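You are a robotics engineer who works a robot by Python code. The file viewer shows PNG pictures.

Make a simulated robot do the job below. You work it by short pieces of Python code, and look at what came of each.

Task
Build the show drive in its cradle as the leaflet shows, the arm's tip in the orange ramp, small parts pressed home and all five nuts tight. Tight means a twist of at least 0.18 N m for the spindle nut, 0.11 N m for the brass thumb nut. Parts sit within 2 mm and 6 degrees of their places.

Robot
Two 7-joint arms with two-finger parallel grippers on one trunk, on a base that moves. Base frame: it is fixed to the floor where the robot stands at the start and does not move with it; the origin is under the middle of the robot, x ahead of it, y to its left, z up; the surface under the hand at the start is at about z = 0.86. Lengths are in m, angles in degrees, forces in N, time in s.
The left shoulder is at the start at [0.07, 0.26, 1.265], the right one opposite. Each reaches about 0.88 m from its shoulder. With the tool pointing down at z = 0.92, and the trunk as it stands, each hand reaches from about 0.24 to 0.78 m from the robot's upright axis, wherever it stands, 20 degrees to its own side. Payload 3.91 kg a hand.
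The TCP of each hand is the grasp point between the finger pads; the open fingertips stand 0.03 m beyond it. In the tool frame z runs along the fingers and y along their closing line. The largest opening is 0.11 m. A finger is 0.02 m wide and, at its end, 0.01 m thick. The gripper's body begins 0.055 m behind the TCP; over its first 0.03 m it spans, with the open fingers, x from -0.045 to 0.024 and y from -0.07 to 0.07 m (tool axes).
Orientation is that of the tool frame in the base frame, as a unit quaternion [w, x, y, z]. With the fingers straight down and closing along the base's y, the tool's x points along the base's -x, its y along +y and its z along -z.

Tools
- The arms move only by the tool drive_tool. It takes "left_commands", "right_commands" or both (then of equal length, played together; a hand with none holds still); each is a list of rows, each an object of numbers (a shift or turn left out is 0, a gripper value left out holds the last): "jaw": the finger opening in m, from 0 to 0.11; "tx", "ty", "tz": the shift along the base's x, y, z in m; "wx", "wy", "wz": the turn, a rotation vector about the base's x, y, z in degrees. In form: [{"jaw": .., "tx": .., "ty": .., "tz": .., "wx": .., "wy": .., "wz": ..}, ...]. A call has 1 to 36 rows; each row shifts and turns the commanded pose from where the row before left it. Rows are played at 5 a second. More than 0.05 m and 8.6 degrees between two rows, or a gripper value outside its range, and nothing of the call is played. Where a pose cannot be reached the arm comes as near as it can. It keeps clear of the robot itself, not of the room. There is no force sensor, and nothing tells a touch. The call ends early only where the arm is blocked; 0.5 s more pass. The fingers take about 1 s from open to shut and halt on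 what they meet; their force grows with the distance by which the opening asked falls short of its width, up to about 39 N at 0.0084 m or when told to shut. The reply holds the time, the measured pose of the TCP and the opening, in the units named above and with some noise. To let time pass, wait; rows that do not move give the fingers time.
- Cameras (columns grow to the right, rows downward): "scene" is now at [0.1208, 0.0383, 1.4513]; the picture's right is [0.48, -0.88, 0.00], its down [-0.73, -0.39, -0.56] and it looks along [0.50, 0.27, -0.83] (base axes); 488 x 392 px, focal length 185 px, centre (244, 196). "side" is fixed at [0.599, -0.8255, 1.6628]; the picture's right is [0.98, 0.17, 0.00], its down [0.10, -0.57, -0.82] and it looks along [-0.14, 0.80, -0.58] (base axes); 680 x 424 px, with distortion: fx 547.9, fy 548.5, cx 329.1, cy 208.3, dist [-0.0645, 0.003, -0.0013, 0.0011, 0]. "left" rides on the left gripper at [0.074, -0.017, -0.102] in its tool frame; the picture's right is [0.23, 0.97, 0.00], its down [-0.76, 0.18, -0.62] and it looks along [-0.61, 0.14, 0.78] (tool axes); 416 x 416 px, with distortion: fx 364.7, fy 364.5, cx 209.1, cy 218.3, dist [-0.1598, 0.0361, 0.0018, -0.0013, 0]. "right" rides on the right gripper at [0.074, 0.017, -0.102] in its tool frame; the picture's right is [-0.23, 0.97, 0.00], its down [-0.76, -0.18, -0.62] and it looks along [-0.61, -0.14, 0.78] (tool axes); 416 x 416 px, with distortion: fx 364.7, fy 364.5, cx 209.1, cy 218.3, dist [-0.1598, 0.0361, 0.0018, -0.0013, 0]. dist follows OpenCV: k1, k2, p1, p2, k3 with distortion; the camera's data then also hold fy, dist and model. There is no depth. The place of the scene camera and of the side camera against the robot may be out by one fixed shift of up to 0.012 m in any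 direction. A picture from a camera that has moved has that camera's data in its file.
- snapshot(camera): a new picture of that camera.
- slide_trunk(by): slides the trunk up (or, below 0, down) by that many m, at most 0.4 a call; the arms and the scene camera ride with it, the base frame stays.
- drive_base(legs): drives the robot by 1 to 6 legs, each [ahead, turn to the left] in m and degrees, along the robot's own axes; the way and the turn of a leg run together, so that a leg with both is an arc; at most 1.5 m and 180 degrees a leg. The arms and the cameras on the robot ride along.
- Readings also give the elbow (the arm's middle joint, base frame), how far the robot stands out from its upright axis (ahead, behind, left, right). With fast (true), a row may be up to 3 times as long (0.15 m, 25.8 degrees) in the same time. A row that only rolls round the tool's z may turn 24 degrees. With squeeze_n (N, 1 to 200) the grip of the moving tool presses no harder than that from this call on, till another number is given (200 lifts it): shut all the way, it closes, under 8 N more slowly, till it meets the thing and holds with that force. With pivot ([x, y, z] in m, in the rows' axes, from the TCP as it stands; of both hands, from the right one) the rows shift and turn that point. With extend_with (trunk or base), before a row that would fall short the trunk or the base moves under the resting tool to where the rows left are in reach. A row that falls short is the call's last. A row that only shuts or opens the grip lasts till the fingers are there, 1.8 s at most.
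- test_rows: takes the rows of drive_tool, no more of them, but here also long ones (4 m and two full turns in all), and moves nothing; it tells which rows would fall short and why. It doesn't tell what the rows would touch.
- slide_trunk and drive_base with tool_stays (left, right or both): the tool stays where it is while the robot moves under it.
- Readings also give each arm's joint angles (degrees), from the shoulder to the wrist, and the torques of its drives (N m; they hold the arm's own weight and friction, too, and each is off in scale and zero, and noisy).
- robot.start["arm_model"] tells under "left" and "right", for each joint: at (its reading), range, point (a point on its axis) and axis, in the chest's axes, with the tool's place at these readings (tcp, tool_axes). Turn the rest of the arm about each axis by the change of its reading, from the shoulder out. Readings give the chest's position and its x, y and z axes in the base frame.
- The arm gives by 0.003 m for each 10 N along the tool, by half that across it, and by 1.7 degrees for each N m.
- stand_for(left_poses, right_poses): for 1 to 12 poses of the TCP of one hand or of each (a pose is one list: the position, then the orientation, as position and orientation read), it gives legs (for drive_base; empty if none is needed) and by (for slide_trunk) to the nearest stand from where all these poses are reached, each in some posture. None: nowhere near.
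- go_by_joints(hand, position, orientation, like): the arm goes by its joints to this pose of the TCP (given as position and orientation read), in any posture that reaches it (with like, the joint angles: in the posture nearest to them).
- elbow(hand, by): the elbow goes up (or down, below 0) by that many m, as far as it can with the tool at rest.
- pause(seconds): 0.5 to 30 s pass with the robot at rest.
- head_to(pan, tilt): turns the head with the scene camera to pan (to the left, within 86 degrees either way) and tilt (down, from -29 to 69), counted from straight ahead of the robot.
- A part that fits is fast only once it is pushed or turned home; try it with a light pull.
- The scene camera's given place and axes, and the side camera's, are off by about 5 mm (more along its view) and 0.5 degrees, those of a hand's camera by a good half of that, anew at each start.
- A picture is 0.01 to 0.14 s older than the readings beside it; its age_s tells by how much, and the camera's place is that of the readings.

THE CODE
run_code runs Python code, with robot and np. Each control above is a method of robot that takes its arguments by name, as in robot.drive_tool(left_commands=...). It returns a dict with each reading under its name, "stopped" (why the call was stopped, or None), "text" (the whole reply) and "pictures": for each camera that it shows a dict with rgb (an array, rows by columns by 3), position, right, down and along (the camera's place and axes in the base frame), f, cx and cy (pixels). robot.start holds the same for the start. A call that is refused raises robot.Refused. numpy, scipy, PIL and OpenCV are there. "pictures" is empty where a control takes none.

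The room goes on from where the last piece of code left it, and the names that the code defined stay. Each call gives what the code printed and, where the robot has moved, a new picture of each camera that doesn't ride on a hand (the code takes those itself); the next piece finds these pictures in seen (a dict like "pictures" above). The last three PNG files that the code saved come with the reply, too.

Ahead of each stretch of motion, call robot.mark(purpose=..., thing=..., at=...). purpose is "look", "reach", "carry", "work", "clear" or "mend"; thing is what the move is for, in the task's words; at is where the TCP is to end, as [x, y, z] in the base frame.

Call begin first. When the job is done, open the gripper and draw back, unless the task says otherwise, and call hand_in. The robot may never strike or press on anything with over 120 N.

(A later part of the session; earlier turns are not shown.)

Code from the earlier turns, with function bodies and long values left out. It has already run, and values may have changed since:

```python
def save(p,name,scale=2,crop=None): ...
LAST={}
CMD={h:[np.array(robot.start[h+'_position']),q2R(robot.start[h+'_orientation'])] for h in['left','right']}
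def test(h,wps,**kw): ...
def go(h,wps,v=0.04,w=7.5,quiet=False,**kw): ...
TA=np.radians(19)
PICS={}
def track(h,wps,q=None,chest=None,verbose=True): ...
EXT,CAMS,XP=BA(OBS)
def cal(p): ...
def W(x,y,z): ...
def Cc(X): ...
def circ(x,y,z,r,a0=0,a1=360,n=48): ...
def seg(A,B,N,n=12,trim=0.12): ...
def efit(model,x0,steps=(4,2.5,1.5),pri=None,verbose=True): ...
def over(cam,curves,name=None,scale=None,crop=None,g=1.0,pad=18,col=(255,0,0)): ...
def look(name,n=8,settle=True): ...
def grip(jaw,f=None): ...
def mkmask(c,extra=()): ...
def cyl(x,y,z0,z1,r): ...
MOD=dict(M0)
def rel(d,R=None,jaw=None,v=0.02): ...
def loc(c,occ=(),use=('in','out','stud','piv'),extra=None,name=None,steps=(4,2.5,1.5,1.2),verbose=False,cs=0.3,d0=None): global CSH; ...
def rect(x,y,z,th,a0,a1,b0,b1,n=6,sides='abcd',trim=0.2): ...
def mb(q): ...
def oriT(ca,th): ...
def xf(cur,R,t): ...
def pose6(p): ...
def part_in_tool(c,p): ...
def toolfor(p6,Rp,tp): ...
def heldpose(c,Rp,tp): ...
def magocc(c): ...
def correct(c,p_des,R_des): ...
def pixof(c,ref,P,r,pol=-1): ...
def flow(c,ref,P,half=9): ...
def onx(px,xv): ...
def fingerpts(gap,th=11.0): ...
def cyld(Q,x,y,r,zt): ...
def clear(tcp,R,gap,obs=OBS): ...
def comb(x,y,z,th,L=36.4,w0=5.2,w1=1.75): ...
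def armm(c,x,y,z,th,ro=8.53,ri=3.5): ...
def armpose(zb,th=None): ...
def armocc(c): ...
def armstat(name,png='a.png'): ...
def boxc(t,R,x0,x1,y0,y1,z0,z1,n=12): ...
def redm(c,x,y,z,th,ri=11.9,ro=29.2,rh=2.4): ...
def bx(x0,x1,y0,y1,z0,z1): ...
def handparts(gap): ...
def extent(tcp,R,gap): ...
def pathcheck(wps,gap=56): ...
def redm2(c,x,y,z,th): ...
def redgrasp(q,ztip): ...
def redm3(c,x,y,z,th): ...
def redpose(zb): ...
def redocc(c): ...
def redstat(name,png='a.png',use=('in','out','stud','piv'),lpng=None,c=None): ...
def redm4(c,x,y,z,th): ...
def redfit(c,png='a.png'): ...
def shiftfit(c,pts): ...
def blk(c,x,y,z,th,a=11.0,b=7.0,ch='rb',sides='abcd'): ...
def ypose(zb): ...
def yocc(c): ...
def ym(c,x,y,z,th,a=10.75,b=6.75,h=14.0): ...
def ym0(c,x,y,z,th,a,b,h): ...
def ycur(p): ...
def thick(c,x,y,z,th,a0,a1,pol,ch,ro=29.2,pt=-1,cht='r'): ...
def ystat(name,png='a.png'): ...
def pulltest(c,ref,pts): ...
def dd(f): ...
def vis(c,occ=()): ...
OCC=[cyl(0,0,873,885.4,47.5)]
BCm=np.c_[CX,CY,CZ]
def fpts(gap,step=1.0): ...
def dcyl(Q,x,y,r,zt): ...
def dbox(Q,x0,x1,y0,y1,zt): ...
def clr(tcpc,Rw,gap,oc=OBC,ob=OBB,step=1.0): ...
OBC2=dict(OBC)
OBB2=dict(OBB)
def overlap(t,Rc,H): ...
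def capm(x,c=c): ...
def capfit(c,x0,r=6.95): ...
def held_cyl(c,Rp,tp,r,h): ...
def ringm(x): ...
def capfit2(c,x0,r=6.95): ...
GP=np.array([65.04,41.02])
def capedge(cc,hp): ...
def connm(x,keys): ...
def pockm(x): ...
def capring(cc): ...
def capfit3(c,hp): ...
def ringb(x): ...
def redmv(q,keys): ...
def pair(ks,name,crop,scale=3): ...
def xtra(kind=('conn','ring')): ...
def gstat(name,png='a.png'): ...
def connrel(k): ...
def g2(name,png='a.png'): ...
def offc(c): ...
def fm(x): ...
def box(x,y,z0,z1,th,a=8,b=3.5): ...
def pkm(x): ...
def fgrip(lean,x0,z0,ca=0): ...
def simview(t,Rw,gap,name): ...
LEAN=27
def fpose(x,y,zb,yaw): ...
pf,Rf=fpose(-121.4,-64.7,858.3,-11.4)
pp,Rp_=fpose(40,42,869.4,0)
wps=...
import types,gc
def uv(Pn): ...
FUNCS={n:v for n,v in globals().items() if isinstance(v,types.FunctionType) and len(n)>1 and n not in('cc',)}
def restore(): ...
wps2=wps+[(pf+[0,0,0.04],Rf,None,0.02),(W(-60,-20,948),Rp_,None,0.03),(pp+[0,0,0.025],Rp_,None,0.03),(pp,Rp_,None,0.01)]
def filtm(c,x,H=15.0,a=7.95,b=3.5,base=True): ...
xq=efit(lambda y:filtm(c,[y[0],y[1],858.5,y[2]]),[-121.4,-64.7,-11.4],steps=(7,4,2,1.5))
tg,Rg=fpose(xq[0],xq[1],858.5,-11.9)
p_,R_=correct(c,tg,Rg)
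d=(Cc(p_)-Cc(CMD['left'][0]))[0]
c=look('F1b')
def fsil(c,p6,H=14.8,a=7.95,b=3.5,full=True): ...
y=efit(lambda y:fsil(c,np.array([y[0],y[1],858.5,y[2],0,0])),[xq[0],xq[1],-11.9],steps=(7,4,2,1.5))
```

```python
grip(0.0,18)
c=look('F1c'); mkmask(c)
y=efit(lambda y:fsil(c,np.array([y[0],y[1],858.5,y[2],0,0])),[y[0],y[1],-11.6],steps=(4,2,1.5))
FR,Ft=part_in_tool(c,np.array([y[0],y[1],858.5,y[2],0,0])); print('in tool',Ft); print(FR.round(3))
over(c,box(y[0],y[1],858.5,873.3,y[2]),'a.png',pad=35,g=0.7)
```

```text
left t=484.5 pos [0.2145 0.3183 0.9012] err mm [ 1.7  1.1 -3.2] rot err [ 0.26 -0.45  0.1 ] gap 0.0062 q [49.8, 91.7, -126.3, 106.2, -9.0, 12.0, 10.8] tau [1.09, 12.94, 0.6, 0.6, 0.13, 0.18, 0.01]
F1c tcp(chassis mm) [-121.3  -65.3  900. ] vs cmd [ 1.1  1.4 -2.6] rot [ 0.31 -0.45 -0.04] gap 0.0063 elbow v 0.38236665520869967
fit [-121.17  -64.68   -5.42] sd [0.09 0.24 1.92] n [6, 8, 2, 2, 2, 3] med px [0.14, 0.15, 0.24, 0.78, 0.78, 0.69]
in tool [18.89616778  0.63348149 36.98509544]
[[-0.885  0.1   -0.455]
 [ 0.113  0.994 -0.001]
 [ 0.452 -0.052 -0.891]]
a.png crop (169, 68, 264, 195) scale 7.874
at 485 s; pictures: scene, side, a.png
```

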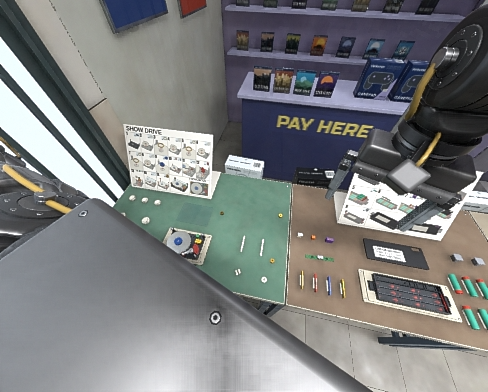

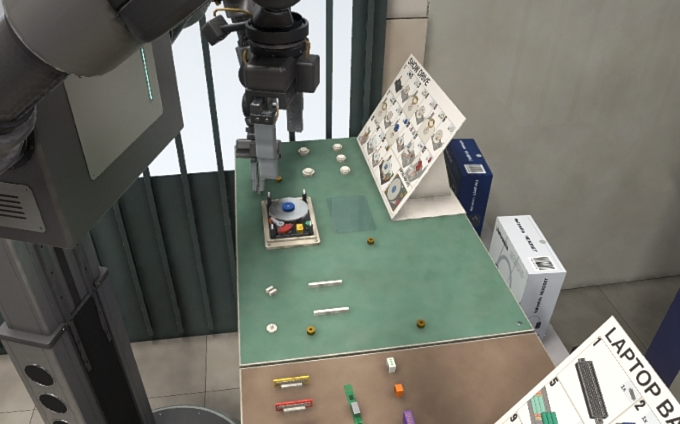

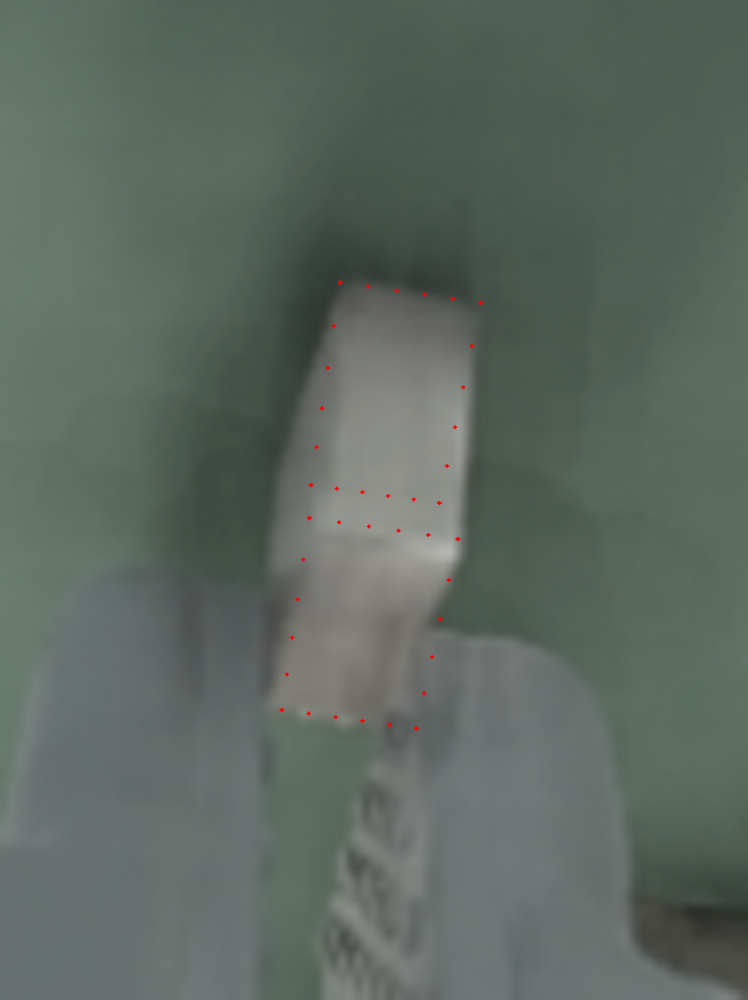

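```python
def fsil2(c,p6,H=14.8,a=7.95,b=3.45):
    R,t=pose6(p6)
    L=[(seg((-a,-b,0),(-a,b,0),(-1,0,0),n=6,trim=0.2),-1,'r'),
       (seg((-a,b,0),(-a,b,H),(0,1,0),n=10,trim=0.1),-1,'r'),
       (seg((-a,b,H),(-1,b,H),(0,1,0),n=4,trim=0.2),-1,'r'),
       (seg((a,-b+0.8,H),(a,1.5,H),(1,0,0),n=5,trim=0.1),-1,'r'),
       (seg((-a,-b,0),(a,-b,0),(0,-1,0),n=10,trim=0.1),-1,'r')]
    return [(c,xf(cu,R,t),pl,ch) for cu,pl,ch in L]
cb=dict(CAMS['F1b']); cb.pop('mask',None)
yb=efit(lambda y:fsil2(cb,np.array([y[0],y[1],858.5,y[2],0,0]),H=y[3],b=y[4]),[-121.27,-65.47,-11.6,14.8,3.45],steps=(2.5,2,1.5))
ca_=dict(CAMS['F1a']); ca_.pop('mask',None)
ya=efit(lambda y:fsil2(ca_,np.array([y[0],y[1],858.5,y[2],0,0]),H=y[3],b=y[4]),[-121.05,-65.9,-11.6,14.8,3.45],steps=(2.5,2,1.5))
cf=dict(c); cf.pop('mask',None)
FH,FB=(ya[3]+yb[3])/2,(ya[4]+yb[4])/2
y=efit(lambda y:fsil2(cf,np.array([y[0],y[1],858.5,y[2],0,0]),H=FH,b=FB),[-121.3,-65.4,-11.7],steps=(3,2,1.5),pri=lambda y:np.array([(y[2]+11.9)/0.7]))
FR,Ft=part_in_tool(c,np.array([y[0],y[1],858.5,y[2],0,0])); print('in tool',Ft); print(FR.round(3))
over(c,box(y[0],y[1],858.5,858.5+FH,y[2],7.95,FB),'a.png',pad=25,g=0.7)
```

```text
fit [-121.39  -65.41  -11.94   15.04    3.36] sd [0.06 0.04 0.46 0.08 0.04] n [6, 10, 4, 5, 10] med px [0.05, 0.11, 0.3, 0.07, 0.09]
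fit [-121.06  -65.87  -12.05   15.13    3.43] sd [0.06 0.04 0.53 0.09 0.04] n [6, 10, 4, 5, 10] med px [0.04, 0.2, 0.08, 0.12, 0.12]
fit [-121.31  -65.6   -12.99] sd [0.06 0.04 0.38] n [6, 10, 4, 5, 10] med px [0.1, 0.2, 0.6, 0.1, 0.21]
in tool [18.85338283 -0.29241058 37.00760359]
[[-0.89  -0.017 -0.455]
 [-0.019  1.    -0.001]
 [ 0.455  0.008 -0.891]]
a.png crop (174, 77, 254, 185) scale 9.259
at 485 s; pictures: a.png
```

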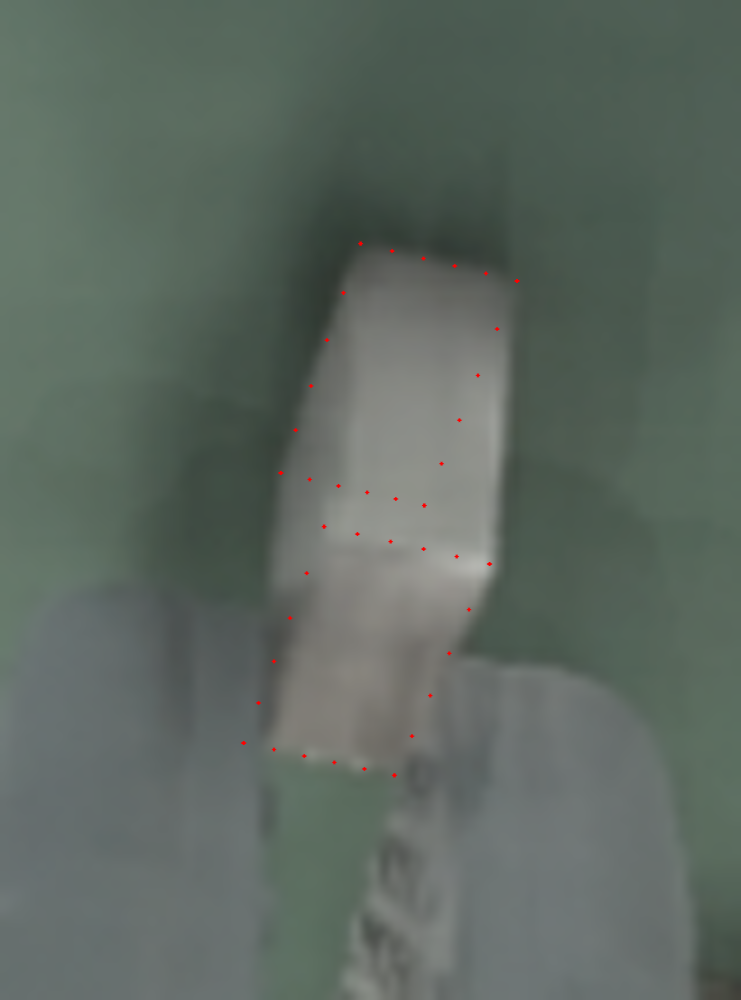

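```python
FR,Ft=part_in_tool(c,np.array([y[0],y[1]+0.1,858.5,-12.3,0,0])); print(Ft)
FP=np.array([40.0,42.05])
ph,Rh=toolfor(np.array([FP[0],FP[1]+0.5,892,0,0,0]),FR,Ft)
pe,_=toolfor(np.array([FP[0],FP[1],869.4,0,0,0]),FR,Ft)
off=CMD['left'][0]-c['tcp'][0]; print(off)
p0=CMD['left'][0].copy()
wps=[(p0+[0,0,0.036],CMD['left'][1],None,0.018),(W(-60,-15,948),oriT(175,-LEAN),None,0.03),(ph+[0,0,0.008],Rh,None,0.03),(ph,Rh,None,0.01)]
print(Cc(ph),test('left',wps)['text'][:40])
robot.mark(purpose='carry',thing='white filter',at=[float(v) for v in pe])
r=go('left',wps,w=8.4)
c=look('F2a'); save(c,'b.png',2)
def focc(c):
    p=heldpose(c,FR,Ft); R,t=pose6(p)
    return np.array([[x,y_,z] for x in(-8,8) for y_ in(-3.5,3.5) for z in(0,15)])@R.T+t
cl=loc(c,OCC+[focc(c)],cs=0.5,name='a.png'); print(heldpose(cl,FR,Ft).round(2))
```

```text
[18.87171157 -0.19455813 36.998172  ]
[-0.00114769 -0.00140787  0.00259126]
every row is in reach
[[ 39.97399732  42.77046685 933.53305672]] every row is in reach
left t=487.7 pos [0.3686 0.2    0.9339] err mm [ 1.   0.1 -1.4] rot err [ 0.26 -0.3   0.  ] gap 0.0063 q [56.3, 80.1, -109.2, 117.9, -23.1, -7.7, 41.3] tau [7.08, 9.61, 3.26, 2.53, 0.8, 0.19, -0.12]
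F2a tcp(chassis mm) [ 40.   44.  931.8] vs cmd [ 1.2  0.4 -1.7] rot [ 0.24 -0.31 -0.07] gap 0.0063 elbow v 0.34748946283948345
code25:24: RuntimeWarning: invalid value encountered in divide
  Q,T,N=cur;u=pj(cam,Q);t=pj(cam,Q+0.1*T)-u;t/=np.linalg.norm(t,axis=1,keepdims=True)
  located tcp [ 40.17  42.53 931.77] tilt/yaw [  9.54 -25.32 -91.98] d [ 0.21 -1.46 -0.04 -0.   -0.03 -0.08] cradle [-0.25 -0.4  -0.17]
a.png crop (0, 0, 416, 300) scale 3
[ 40.11  42.6  890.24  -0.15   0.4    0.12]
at 488 s; pictures: scene, side, b.png, a.png
```

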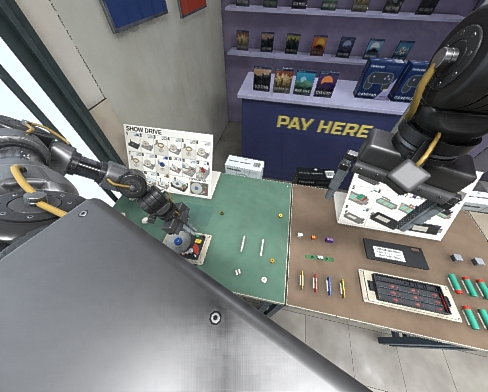

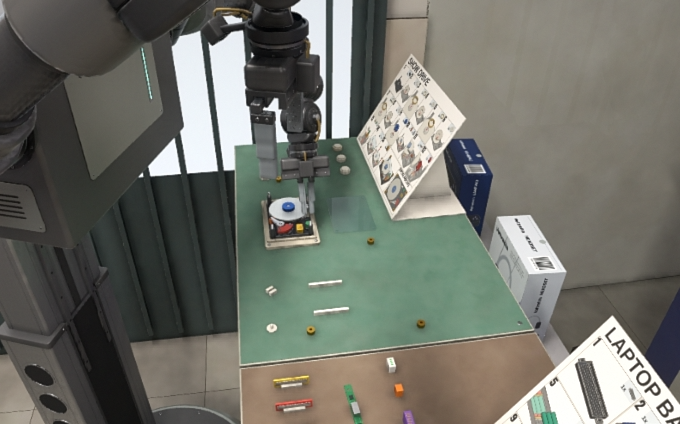

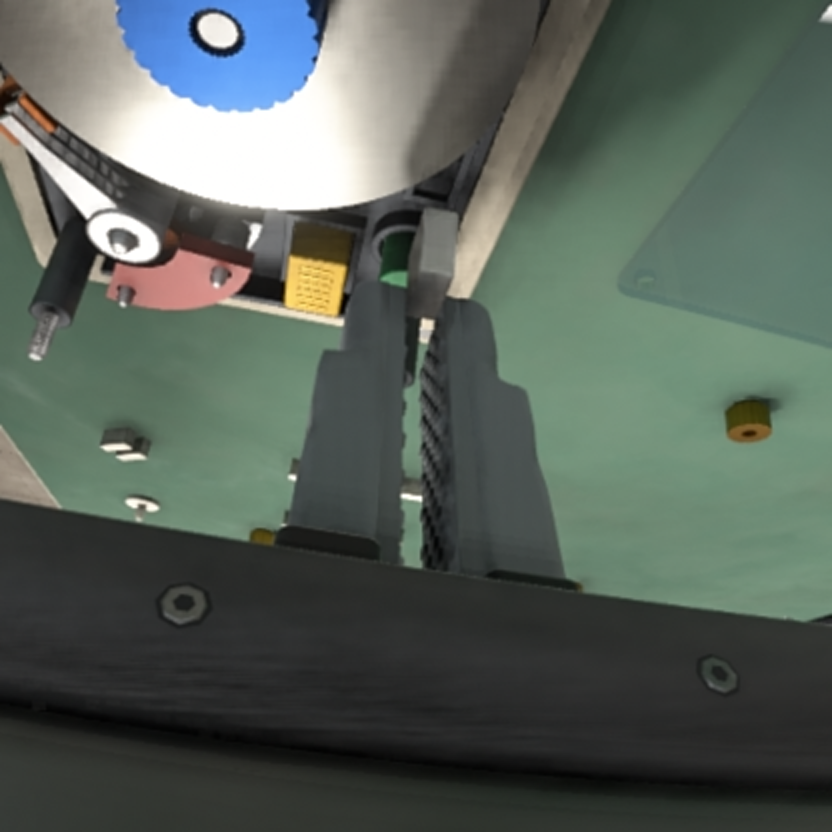

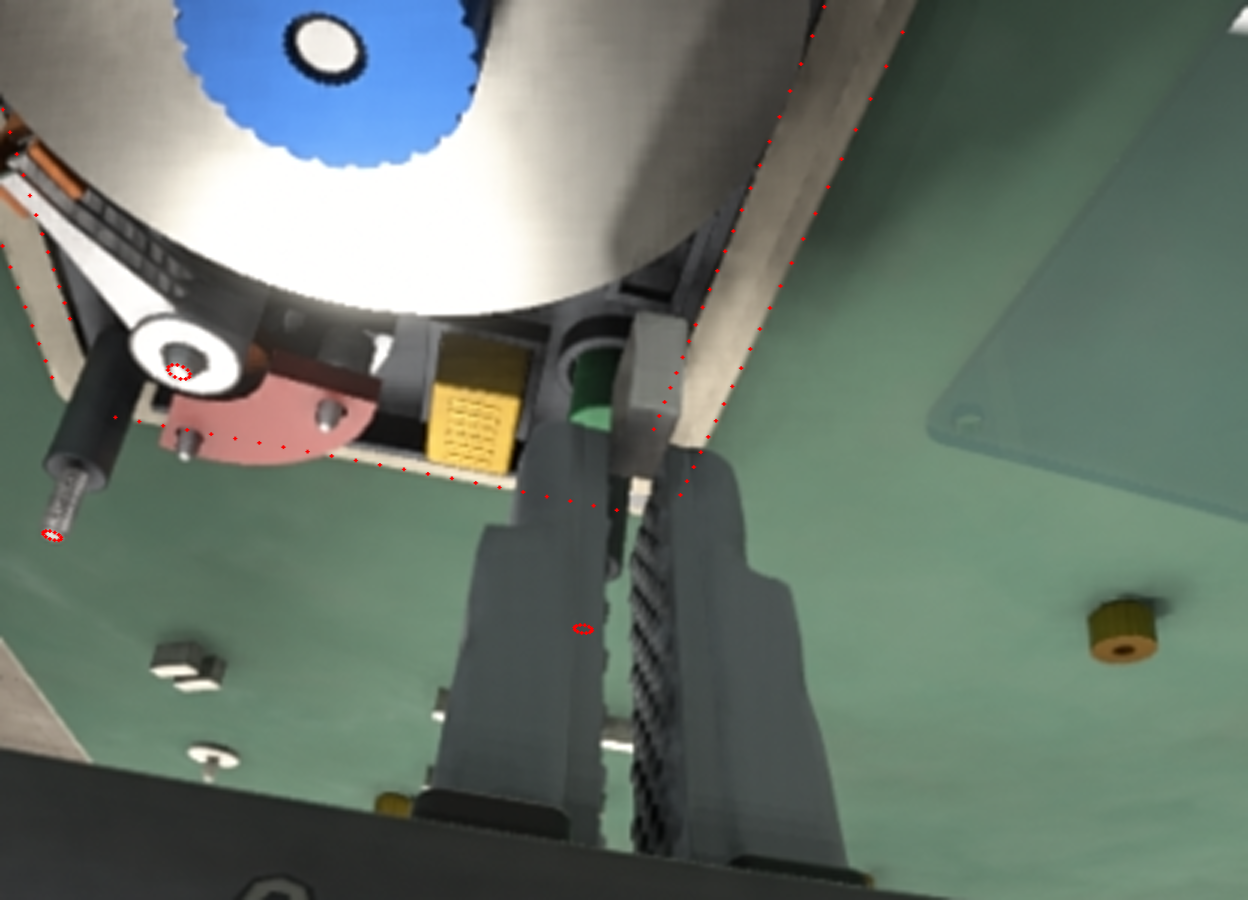

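```python
import warnings; warnings.filterwarnings('ignore')
def fextra():
    ex=[(circ(0,0,892.7,MOD['spr'],n=24),-1,'g')]
    ex+=[(cu,-1,'rb') for cu in rect(75.05,19.96,883.1,0.7,-11.03,11.03,-7,7,n=8,trim=0.15)]
    ex+=[(circ(GP[0],GP[1],874.1,9.24,180,250,10),-1,'g'),(circ(GP[0],GP[1],869.3,9.21,180,235,8),1,'g')]
    ex+=[(circ(0.24,0.45,885.4,47.63,-20,35,24),-1,'g')]
    return ex
def fstat(name,png='a.png',new=True,crop=(165,60,265,170)):
    c=look(name) if new else cal(PICS[name])
    c=loc(c,[focc(c),cyl(0,0,873,884,44)] if False else [focc(c)],cs=0.5,extra=fextra(),use=('out','stud','piv')); CAMS[name]=c
    hp=heldpose(c,FR,Ft); print('  filter-pocket',(hp[:2]-FP).round(2),'z %.2f'%hp[2],'yaw/tilt',hp[3:].round(2),'tau',LAST['left_joint torques'])
    R,t=pose6(hp)
    cur=[xf(cu,R,t) for cu in box(0,0,0,FH,0,7.95,FB)]+rect(FP[0],FP[1],871.7,0,-8.55,8.55,-4.1,4.1,n=12,trim=0)+rect(FP[0],FP[1],871.7,0,-10.4,10.4,-6,6,n=8,trim=0)
    over(c,cur,png,scale=9,crop=crop,g=0.55)
    return c
c=fstat('F2a',new=False)
over(c,[e[0] for e in fextra()],'b.png',scale=4,crop=(0,0,300,200),g=0.7)
```

```text
located tcp [ 39.58  42.62 931.57] tilt/yaw [  9.39 -25.48 -91.78] d [-0.38 -1.37 -0.24 -0.16  0.11  0.05] cradle [-0.46 -0.7  -0.02]
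  filter-pocket [-0.4   0.51] z 890.03 yaw/tilt [-0.01  0.22  0.02] tau [7.4, 10.16, 3.3, 2.3, 0.73, 0.3, -0.1]
a.png crop (165, 60, 265, 170) scale 9
b.png crop (0, 0, 300, 200) scale 4
at 488 s; pictures: a.png, b.png
```

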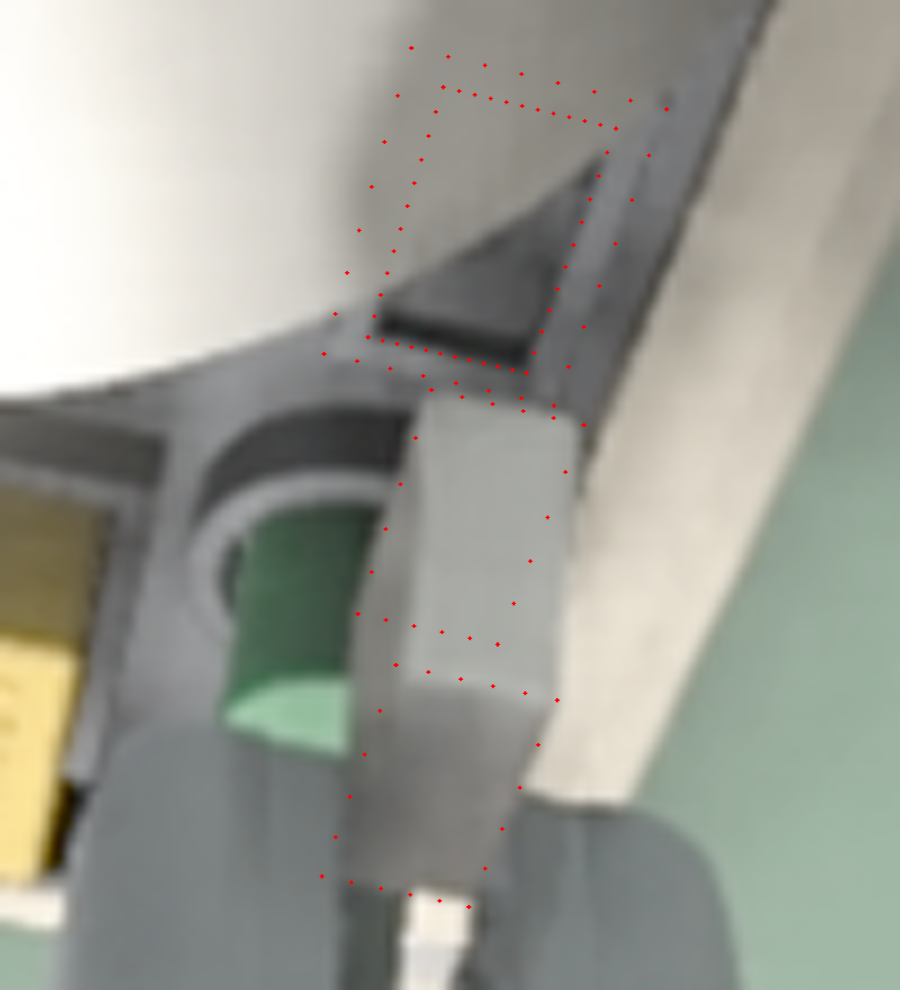

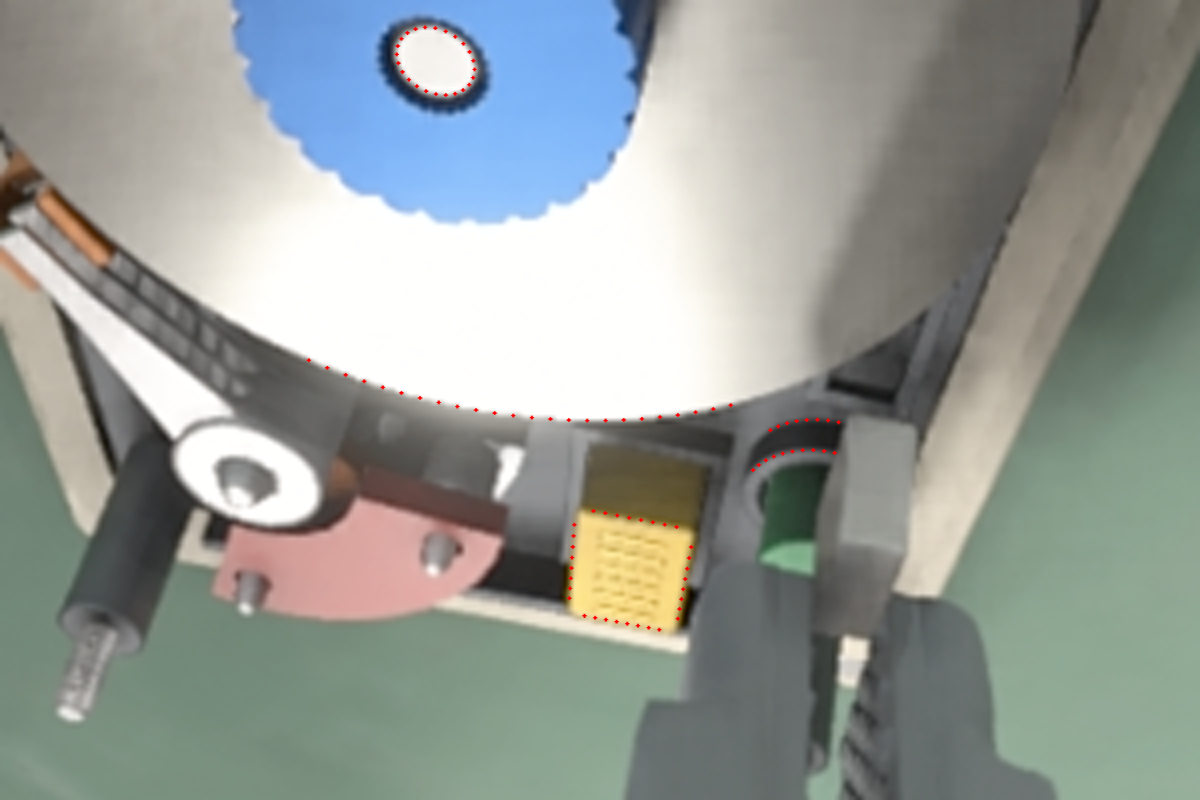

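```python
pt,Rt_=toolfor(np.array([FP[0]+0.1,FP[1]+0.1,873.3,0,0,0]),FR,Ft)
p_,R_=correct(c,pt,Rt_)
d=(Cc(p_)-Cc(CMD['left'][0]))[0]; print('move',d); assert np.hypot(d[0],d[1])<2 and -19<d[2]<-14
r=go('left',[(p_+[0,0,0.011],R_,None,0.006),(p_,R_,None,0.004)],quiet=True)
c=fstat('F2b')
t,R=c['tcp']; print({k:v for k,v in clr(Cc(t)[0]+(BCm.T@R)[:,2]*0.8,R,6.3,OBC2,OBB2).items() if v<8})
```

```text
move [  0.49065975  -0.24585896 -16.73493079]
F2b tcp(chassis mm) [ 40.5  42.2 914.5] vs cmd [-0.3 -0.2 -2.3] rot [ 0.32 -0.47 -0.11] gap 0.0062 elbow v 0.33962705991236647
  located tcp [ 40.06  41.81 914.73] tilt/yaw [  9.44 -25.45 -91.84] d [-0.49 -0.36  0.2  -0.12  0.02  0.04] cradle [ 0.12 -0.68 -0.17]
  filter-pocket [ 0.07 -0.27] z 873.19 yaw/tilt [-0.05  0.27  0.03] tau [8.16, 10.99, 3.14, 2.27, 0.62, 0.31, -0.04]
a.png crop (165, 60, 265, 170) scale 9
{'platter': 3.5, 'cap': 4.3}
at 490 s; pictures: scene, side, a.png
```

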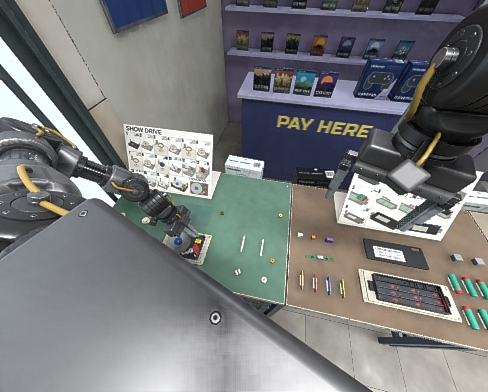

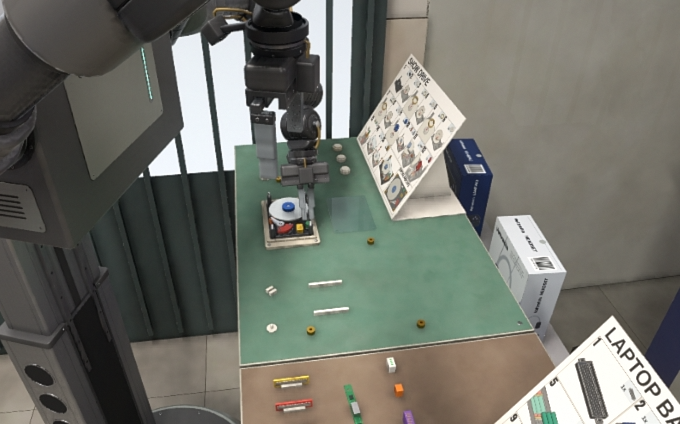

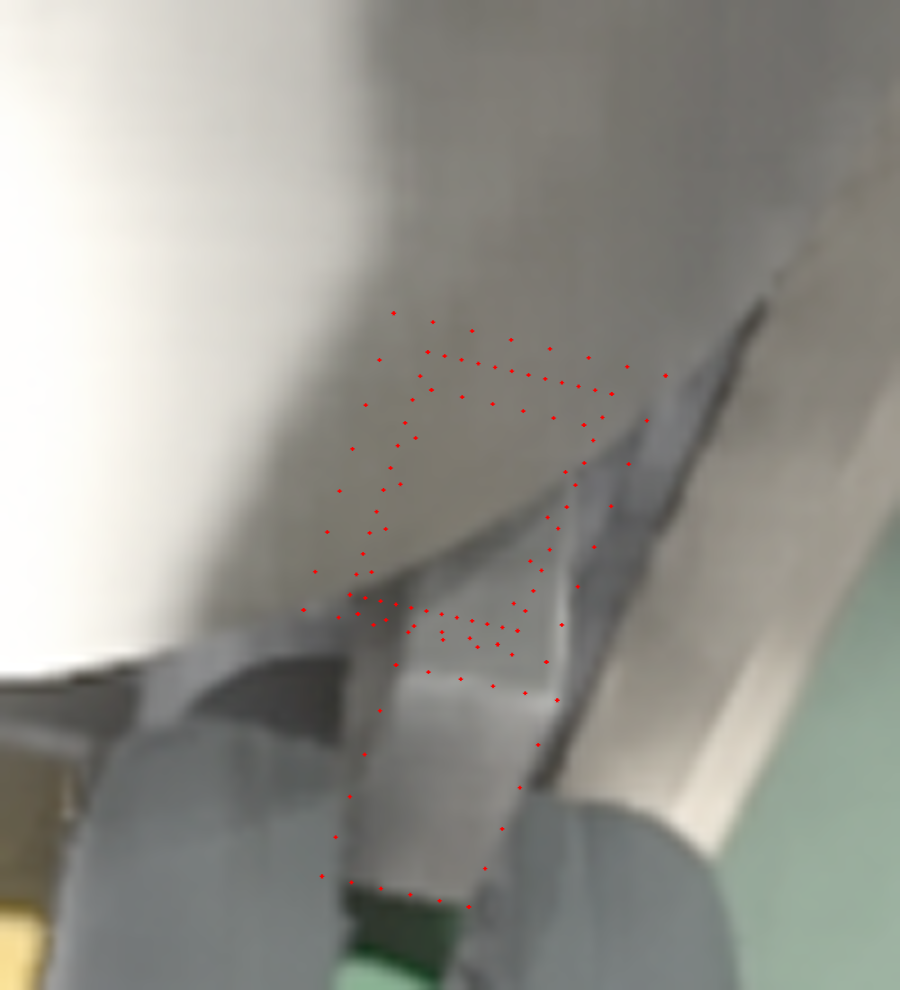

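```python
import inspect
print(sorted(FUNCS.keys()))
print(CMD['left'])
r=fstat('F2c')
```

```text
['BA', 'CR', 'Cc', 'KD', 'R2q', 'WW', 'addc', 'addo', 'allik', 'armm', 'armocc', 'armpose', 'armstat', 'at', 'blk', 'box', 'boxc', 'bx', 'cal', 'camang', 'capedge', 'capfit', 'capfit2', 'capfit3', 'capm', 'capring', 'chan', 'chestf', 'circ', 'clear', 'clr', 'cmodel', 'comb', 'connm', 'connrel', 'correct', 'cyl', 'cyld', 'dbox', 'dcyl', 'dd', 'dmag', 'dmag2', 'efit', 'enh', 'extent', 'fakecam', 'fam', 'fam2', 'fgrip', 'findedges', 'fingermask', 'fingerpts', 'fitblue', 'fitplat', 'fitplat2', 'fitplatT', 'fitring', 'fixcam', 'fk', 'flow', 'fm', 'fpose', 'fpts', 'fullmodel', 'g2', 'gam', 'gaussian_filter1d', 'go', 'grip', 'gstat', 'handparts', 'held', 'held_cyl', 'heldpose', 'hit', 'holes', 'ik', 'intool', 'ix', 'knurl', 'least_squares', 'lf2px', 'loc', 'look', 'magm', 'magocc', 'magplate', 'magpose', 'magstat', 'map_coordinates', 'marg', 'mb', 'mkcam', 'mkmask', 'mkrows', 'moved', 'nutm', 'nutstat', 'nutz', 'offc', 'onx', 'onz', 'ori', 'oriC', 'oriN', 'oriT', 'ortho', 'over', 'overlap', 'pair', 'part_in_tool', 'pathcheck', 'pixof', 'pj', 'pkm', 'plane', 'platocc', 'platstat', 'play', 'pocket', 'pockm', 'pol2', 'pose6', 'prior', 'proj', 'pulltest', 'q2R', 'rampc', 'rampm', 'rampstat', 'ray', 'reachmap', 'rect', 'redfit', 'redgrasp', 'redm', 'redm2', 'redm3', 'redm4', 'redmv', 'redocc', 'redpose', 'redstat', 'rel', 'relt', 'rewind', 'ringb', 'ringm', 'ringrest', 'ringstat', 'rodr', 'save', 'seenby', 'seg', 'setoff', 'shift', 'shifted', 'shiftfit', 'simfrom', 'simview', 'snap', 'status', 'sync', 'tau7', 'tcirc', 'tcp_from_cam', 'tcpfor', 'test', 'thick', 'tiltfit', 'toolfor', 'top', 'track', 'tri', 'tri2', 'trunk', 'tstep', 'turn', 'twist', 'upd', 'uv', 'vis', 'vline', 'withmask',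 'xf', 'xtra', 'xy', 'ycur', 'ym', 'ym0', 'yocc', 'ypose', 'ystat']
[array([0.36752809, 0.19938928, 0.91859813]), array([[-0.29061259,  0.94597266,  0.1438056 ],
       [ 0.84166397,  0.32421569, -0.43184018],
       [-0.45513304, -0.0044622 , -0.89041227]])]
F2c tcp(chassis mm) [ 40.5  42.2 914.6] vs cmd [-0.3 -0.2 -2.2] rot [ 0.32 -0.47 -0.11] gap 0.0062 elbow v 0.33962705991236647
  located tcp [ 40.13  41.79 914.68] tilt/yaw [  9.47 -25.54 -91.83] d [-0.42 -0.38  0.06 -0.22 -0.01  0.06] cradle [ 0.29 -0.79 -0.06]
  filter-pocket [ 0.21 -0.29] z 873.15 yaw/tilt [-0.03  0.26 -0.07] tau [7.89, 10.46, 3.2, 2.42, 0.7, 0.31, -0.06]
a.png crop (165, 60, 265, 170) scale 9
at 490 s; pictures: scene, side, a.png
```

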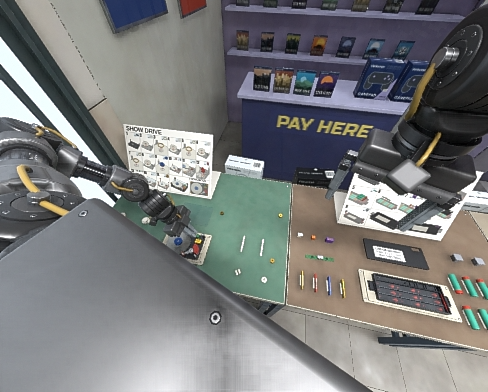

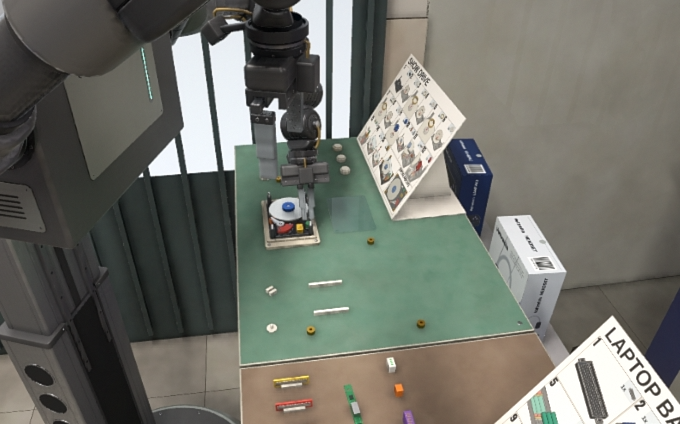

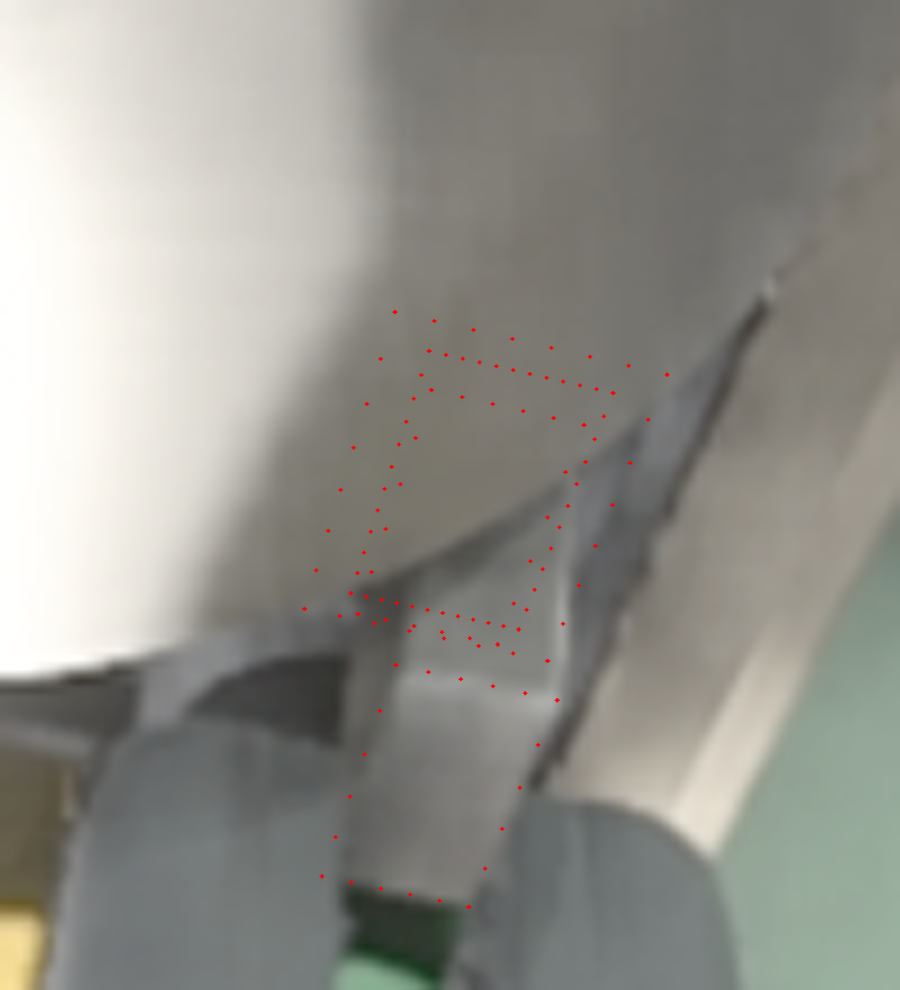

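```python
robot.mark(purpose="carry",thing="white filter",at=list(map(float,rel((-0.1,0.3,-3.8))[0])))
go('left',[rel((-0.1,0.3,-3.8),v=0.0013)])
c=fstat('F3a')
```

```text
left t=491.2 pos [0.3678 0.1993 0.9136] err mm [ 0.  -0.3 -1.2] rot err [ 0.34 -0.5  -0.01] gap 0.0062 q [53.7, 78.0, -109.8, 114.9, -19.9, -7.4, 39.8] tau [6.01, 9.85, 2.48, 1.41, 0.41, 0.11, -0.11]
F3a tcp(chassis mm) [ 40.8  42.7 911.8] vs cmd [ 0.  -0.5 -1.2] rot [ 0.33 -0.51 -0.06] gap 0.0062 elbow v 0.34300011763018196
  located tcp [ 40.14  42.02 911.39] tilt/yaw [  9.6  -25.7  -91.88] d [-0.69 -0.69 -0.45 -0.39 -0.09  0.02] cradle [ 0.38 -0.94 -0.04]
  filter-pocket [ 0.36 -0.01] z 869.86 yaw/tilt [-0.02  0.32 -0.26] tau [6.96, 10.34, 2.45, 1.56, 0.39, 0.08, -0.1]
a.png crop (165, 60, 265, 170) scale 9
at 492 s; pictures: scene, side, a.png
```

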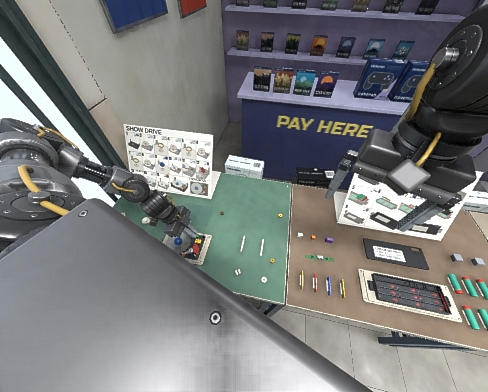

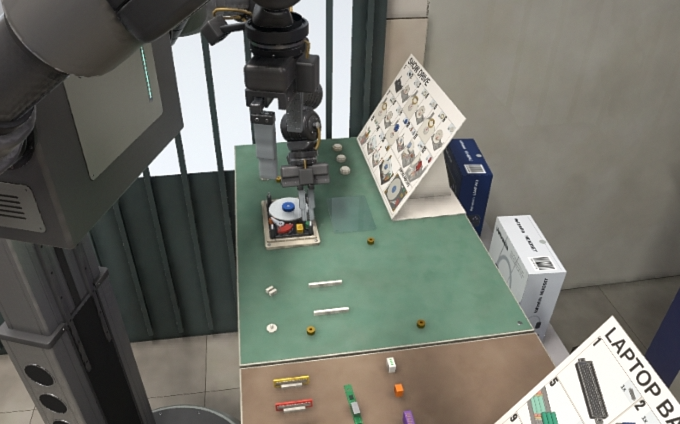

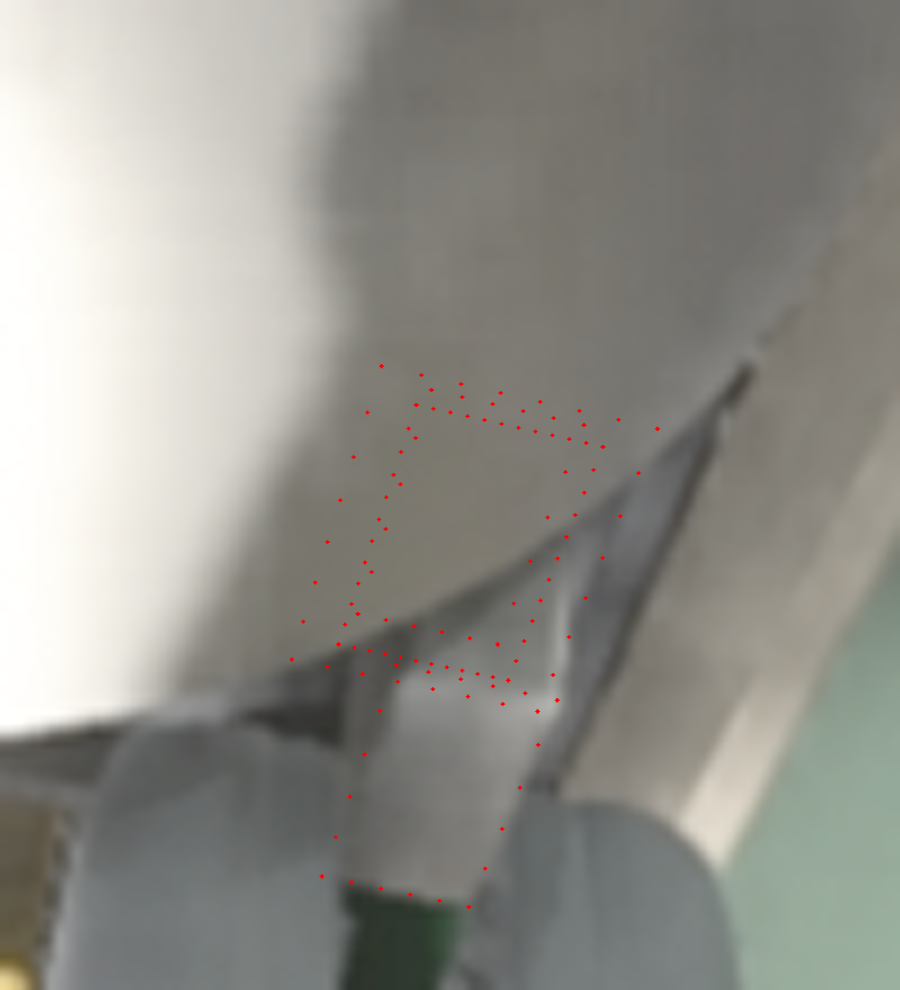

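```python
robot.mark(purpose="work",thing="white filter",at=list(map(float,rel((0.5,0,-0.5))[0])))
go('left',[rel((0.6,0,-4.8),jaw=0.0,v=0.001)],squeeze_n=30)
c=fstat('F3b')
```

```text
left t=492.9 pos [0.3678 0.1993 0.9135] err mm [-0.2  0.3  3.5] rot err [ 0.13 -0.32  0.19] gap 0.0059 q [53.6, 77.9, -109.6, 114.5, -19.9, -7.0, 40.1] tau [4.22, 8.52, 0.92, 0.71, 0.21, -0.38, -0.1]
F3b tcp(chassis mm) [ 40.6  42.7 911.8] vs cmd [-0.3  0.3  3.6] rot [ 0.13 -0.44  0.1 ] gap 0.0059 elbow v 0.3373003098052647
  located tcp [ 40.09  42.04 911.32] tilt/yaw [  9.46 -25.83 -91.61] d [-0.49 -0.65 -0.51 -0.32 -0.01  0.07] cradle [ 0.25 -0.89 -0.05]
  filter-pocket [ 0.36 -0.12] z 869.79 yaw/tilt [ 0.19  0.15 -0.34] tau [4.49, 8.23, 0.92, 0.42, 0.12, -0.26, -0.02]
a.png crop (165, 60, 265, 170) scale 9
at 493 s; pictures: scene, side, a.png
```

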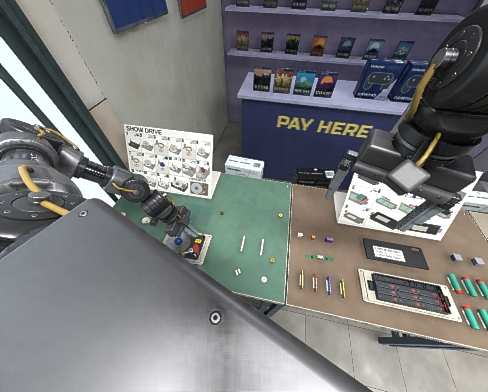

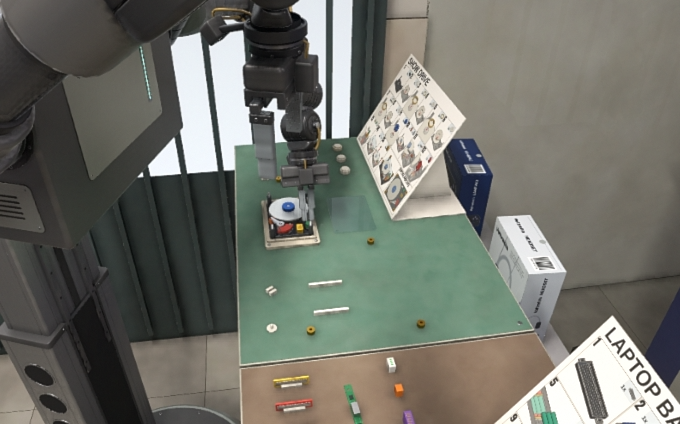

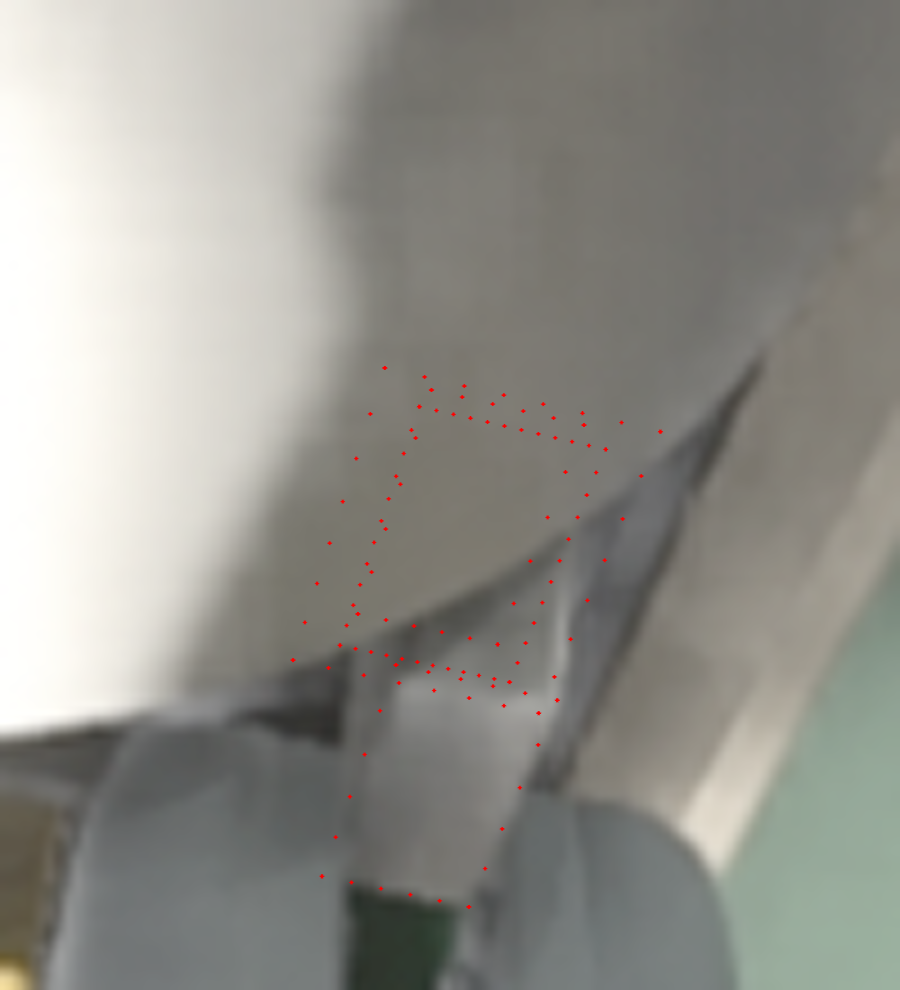

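```python
robot.mark(purpose="work",thing="white filter",at=list(map(float,rel((-0.6,0,6.3))[0])))
go('left',[rel((-0.6,0,4.8),v=0.0024),(rel((-0.8,0,6.5))[0],None,None,0.0009)])
c=fstat('F3c')
```

```text
left t=494.8 pos [0.3677 0.1995 0.9137] err mm [-0.  -0.3 -2.8] rot err [-0.11 -0.28  0.17] gap 0.0059 q [53.5, 78.1, -109.5, 114.8, -19.9, -7.0, 40.0] tau [8.83, 11.19, 3.95, 2.76, 0.76, 0.33, -0.03]
F3c tcp(chassis mm) [ 40.2  42.8 912.1] vs cmd [-0.1 -0.  -2.6] rot [ 0.07 -0.31  0.09] gap 0.0059 elbow v 0.34253047693115946
  located tcp [ 40.17  42.18 911.21] tilt/yaw [  9.26 -26.07 -91.64] d [-0.01 -0.58 -0.92 -0.49  0.04 -0.02] cradle [ 0.22 -1.04 -0.11]
  filter-pocket [ 0.56 -0.16] z 869.68 yaw/tilt [ 0.08 -0.09 -0.5 ] tau [8.54, 10.49, 3.64, 2.7, 0.88, 0.44, -0.09]
a.png crop (165, 60, 265, 170) scale 9
at 495 s; pictures: scene, side, a.png
```

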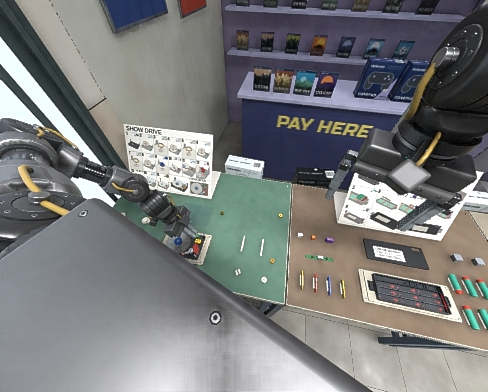

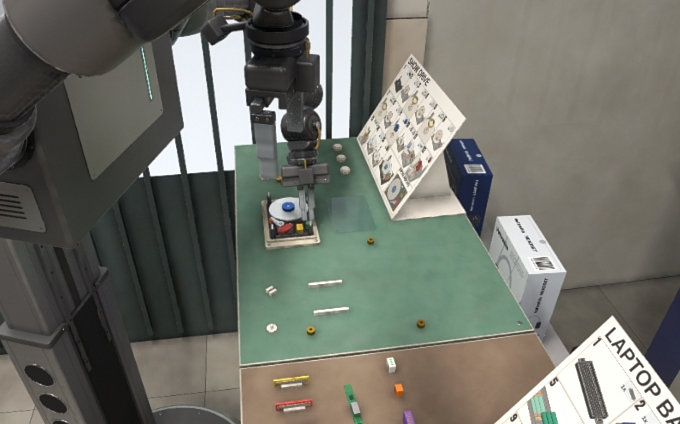

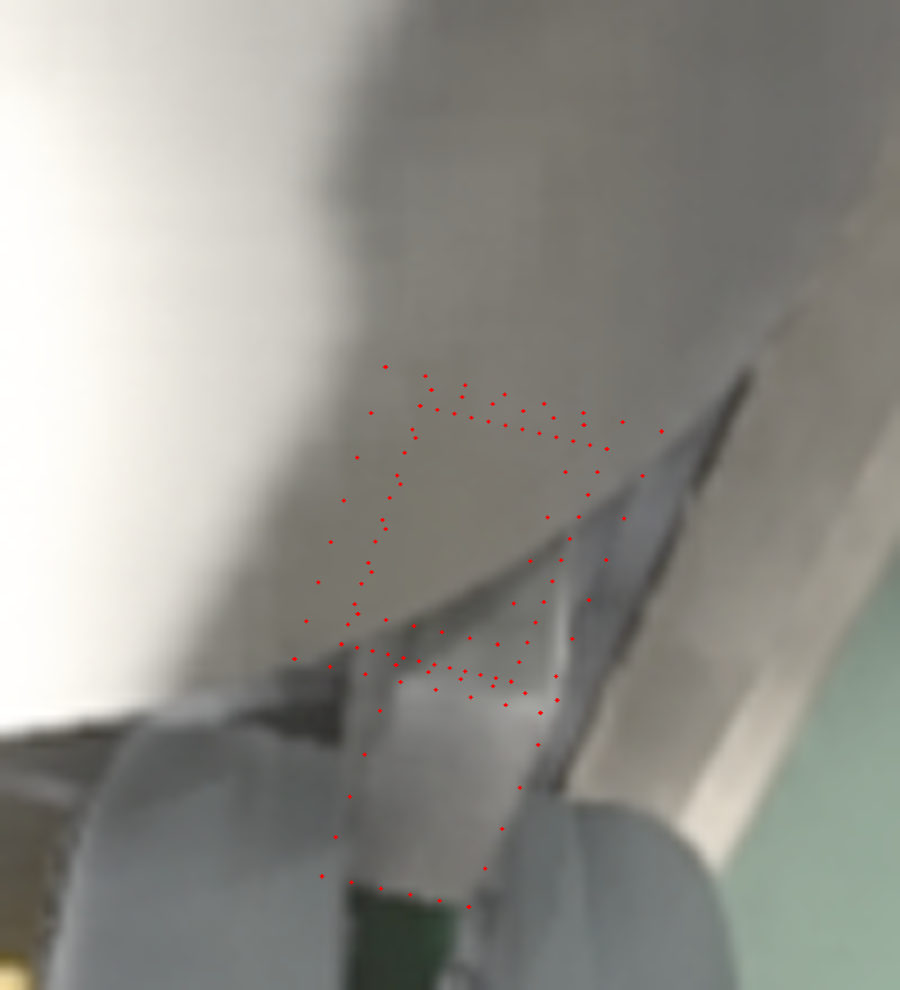

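```python
go('left',[rel((-0.2,0,1.1),v=0.0006)])
c=fstat('F3d')
```

```text
left t=495.9 pos [0.3677 0.2004 0.9147] err mm [ 0.   0.4 -2.9] rot err [-0.11 -0.28  0.17] gap 0.0059 q [53.5, 78.3, -109.5, 114.9, -20.0, -6.8, 40.0] tau [8.14, 11.38, 3.96, 2.82, 1.08, 0.28, -0.09]
F3d tcp(chassis mm) [ 39.7  42.9 913.6] vs cmd [-0.1  0.3 -2.2] rot [-0.01 -0.4   0.09] gap 0.0059 elbow v 0.34210723833036516
  located tcp [ 40.06  42.64 911.24] tilt/yaw [  8.64 -26.38 -91.45] d [ 0.37 -0.21 -2.31 -0.7   0.69 -0.11] cradle [-0.03 -1.53 -0.09]
  filter-pocket [ 0.52 -0.15] z 869.71 yaw/tilt [-0.   -0.73 -0.6 ] tau [8.21, 11.64, 3.86, 2.34, 0.93, 0.35, -0.06]
a.png crop (165, 60, 265, 170) scale 9
at 496 s; pictures: scene, side, a.png
```

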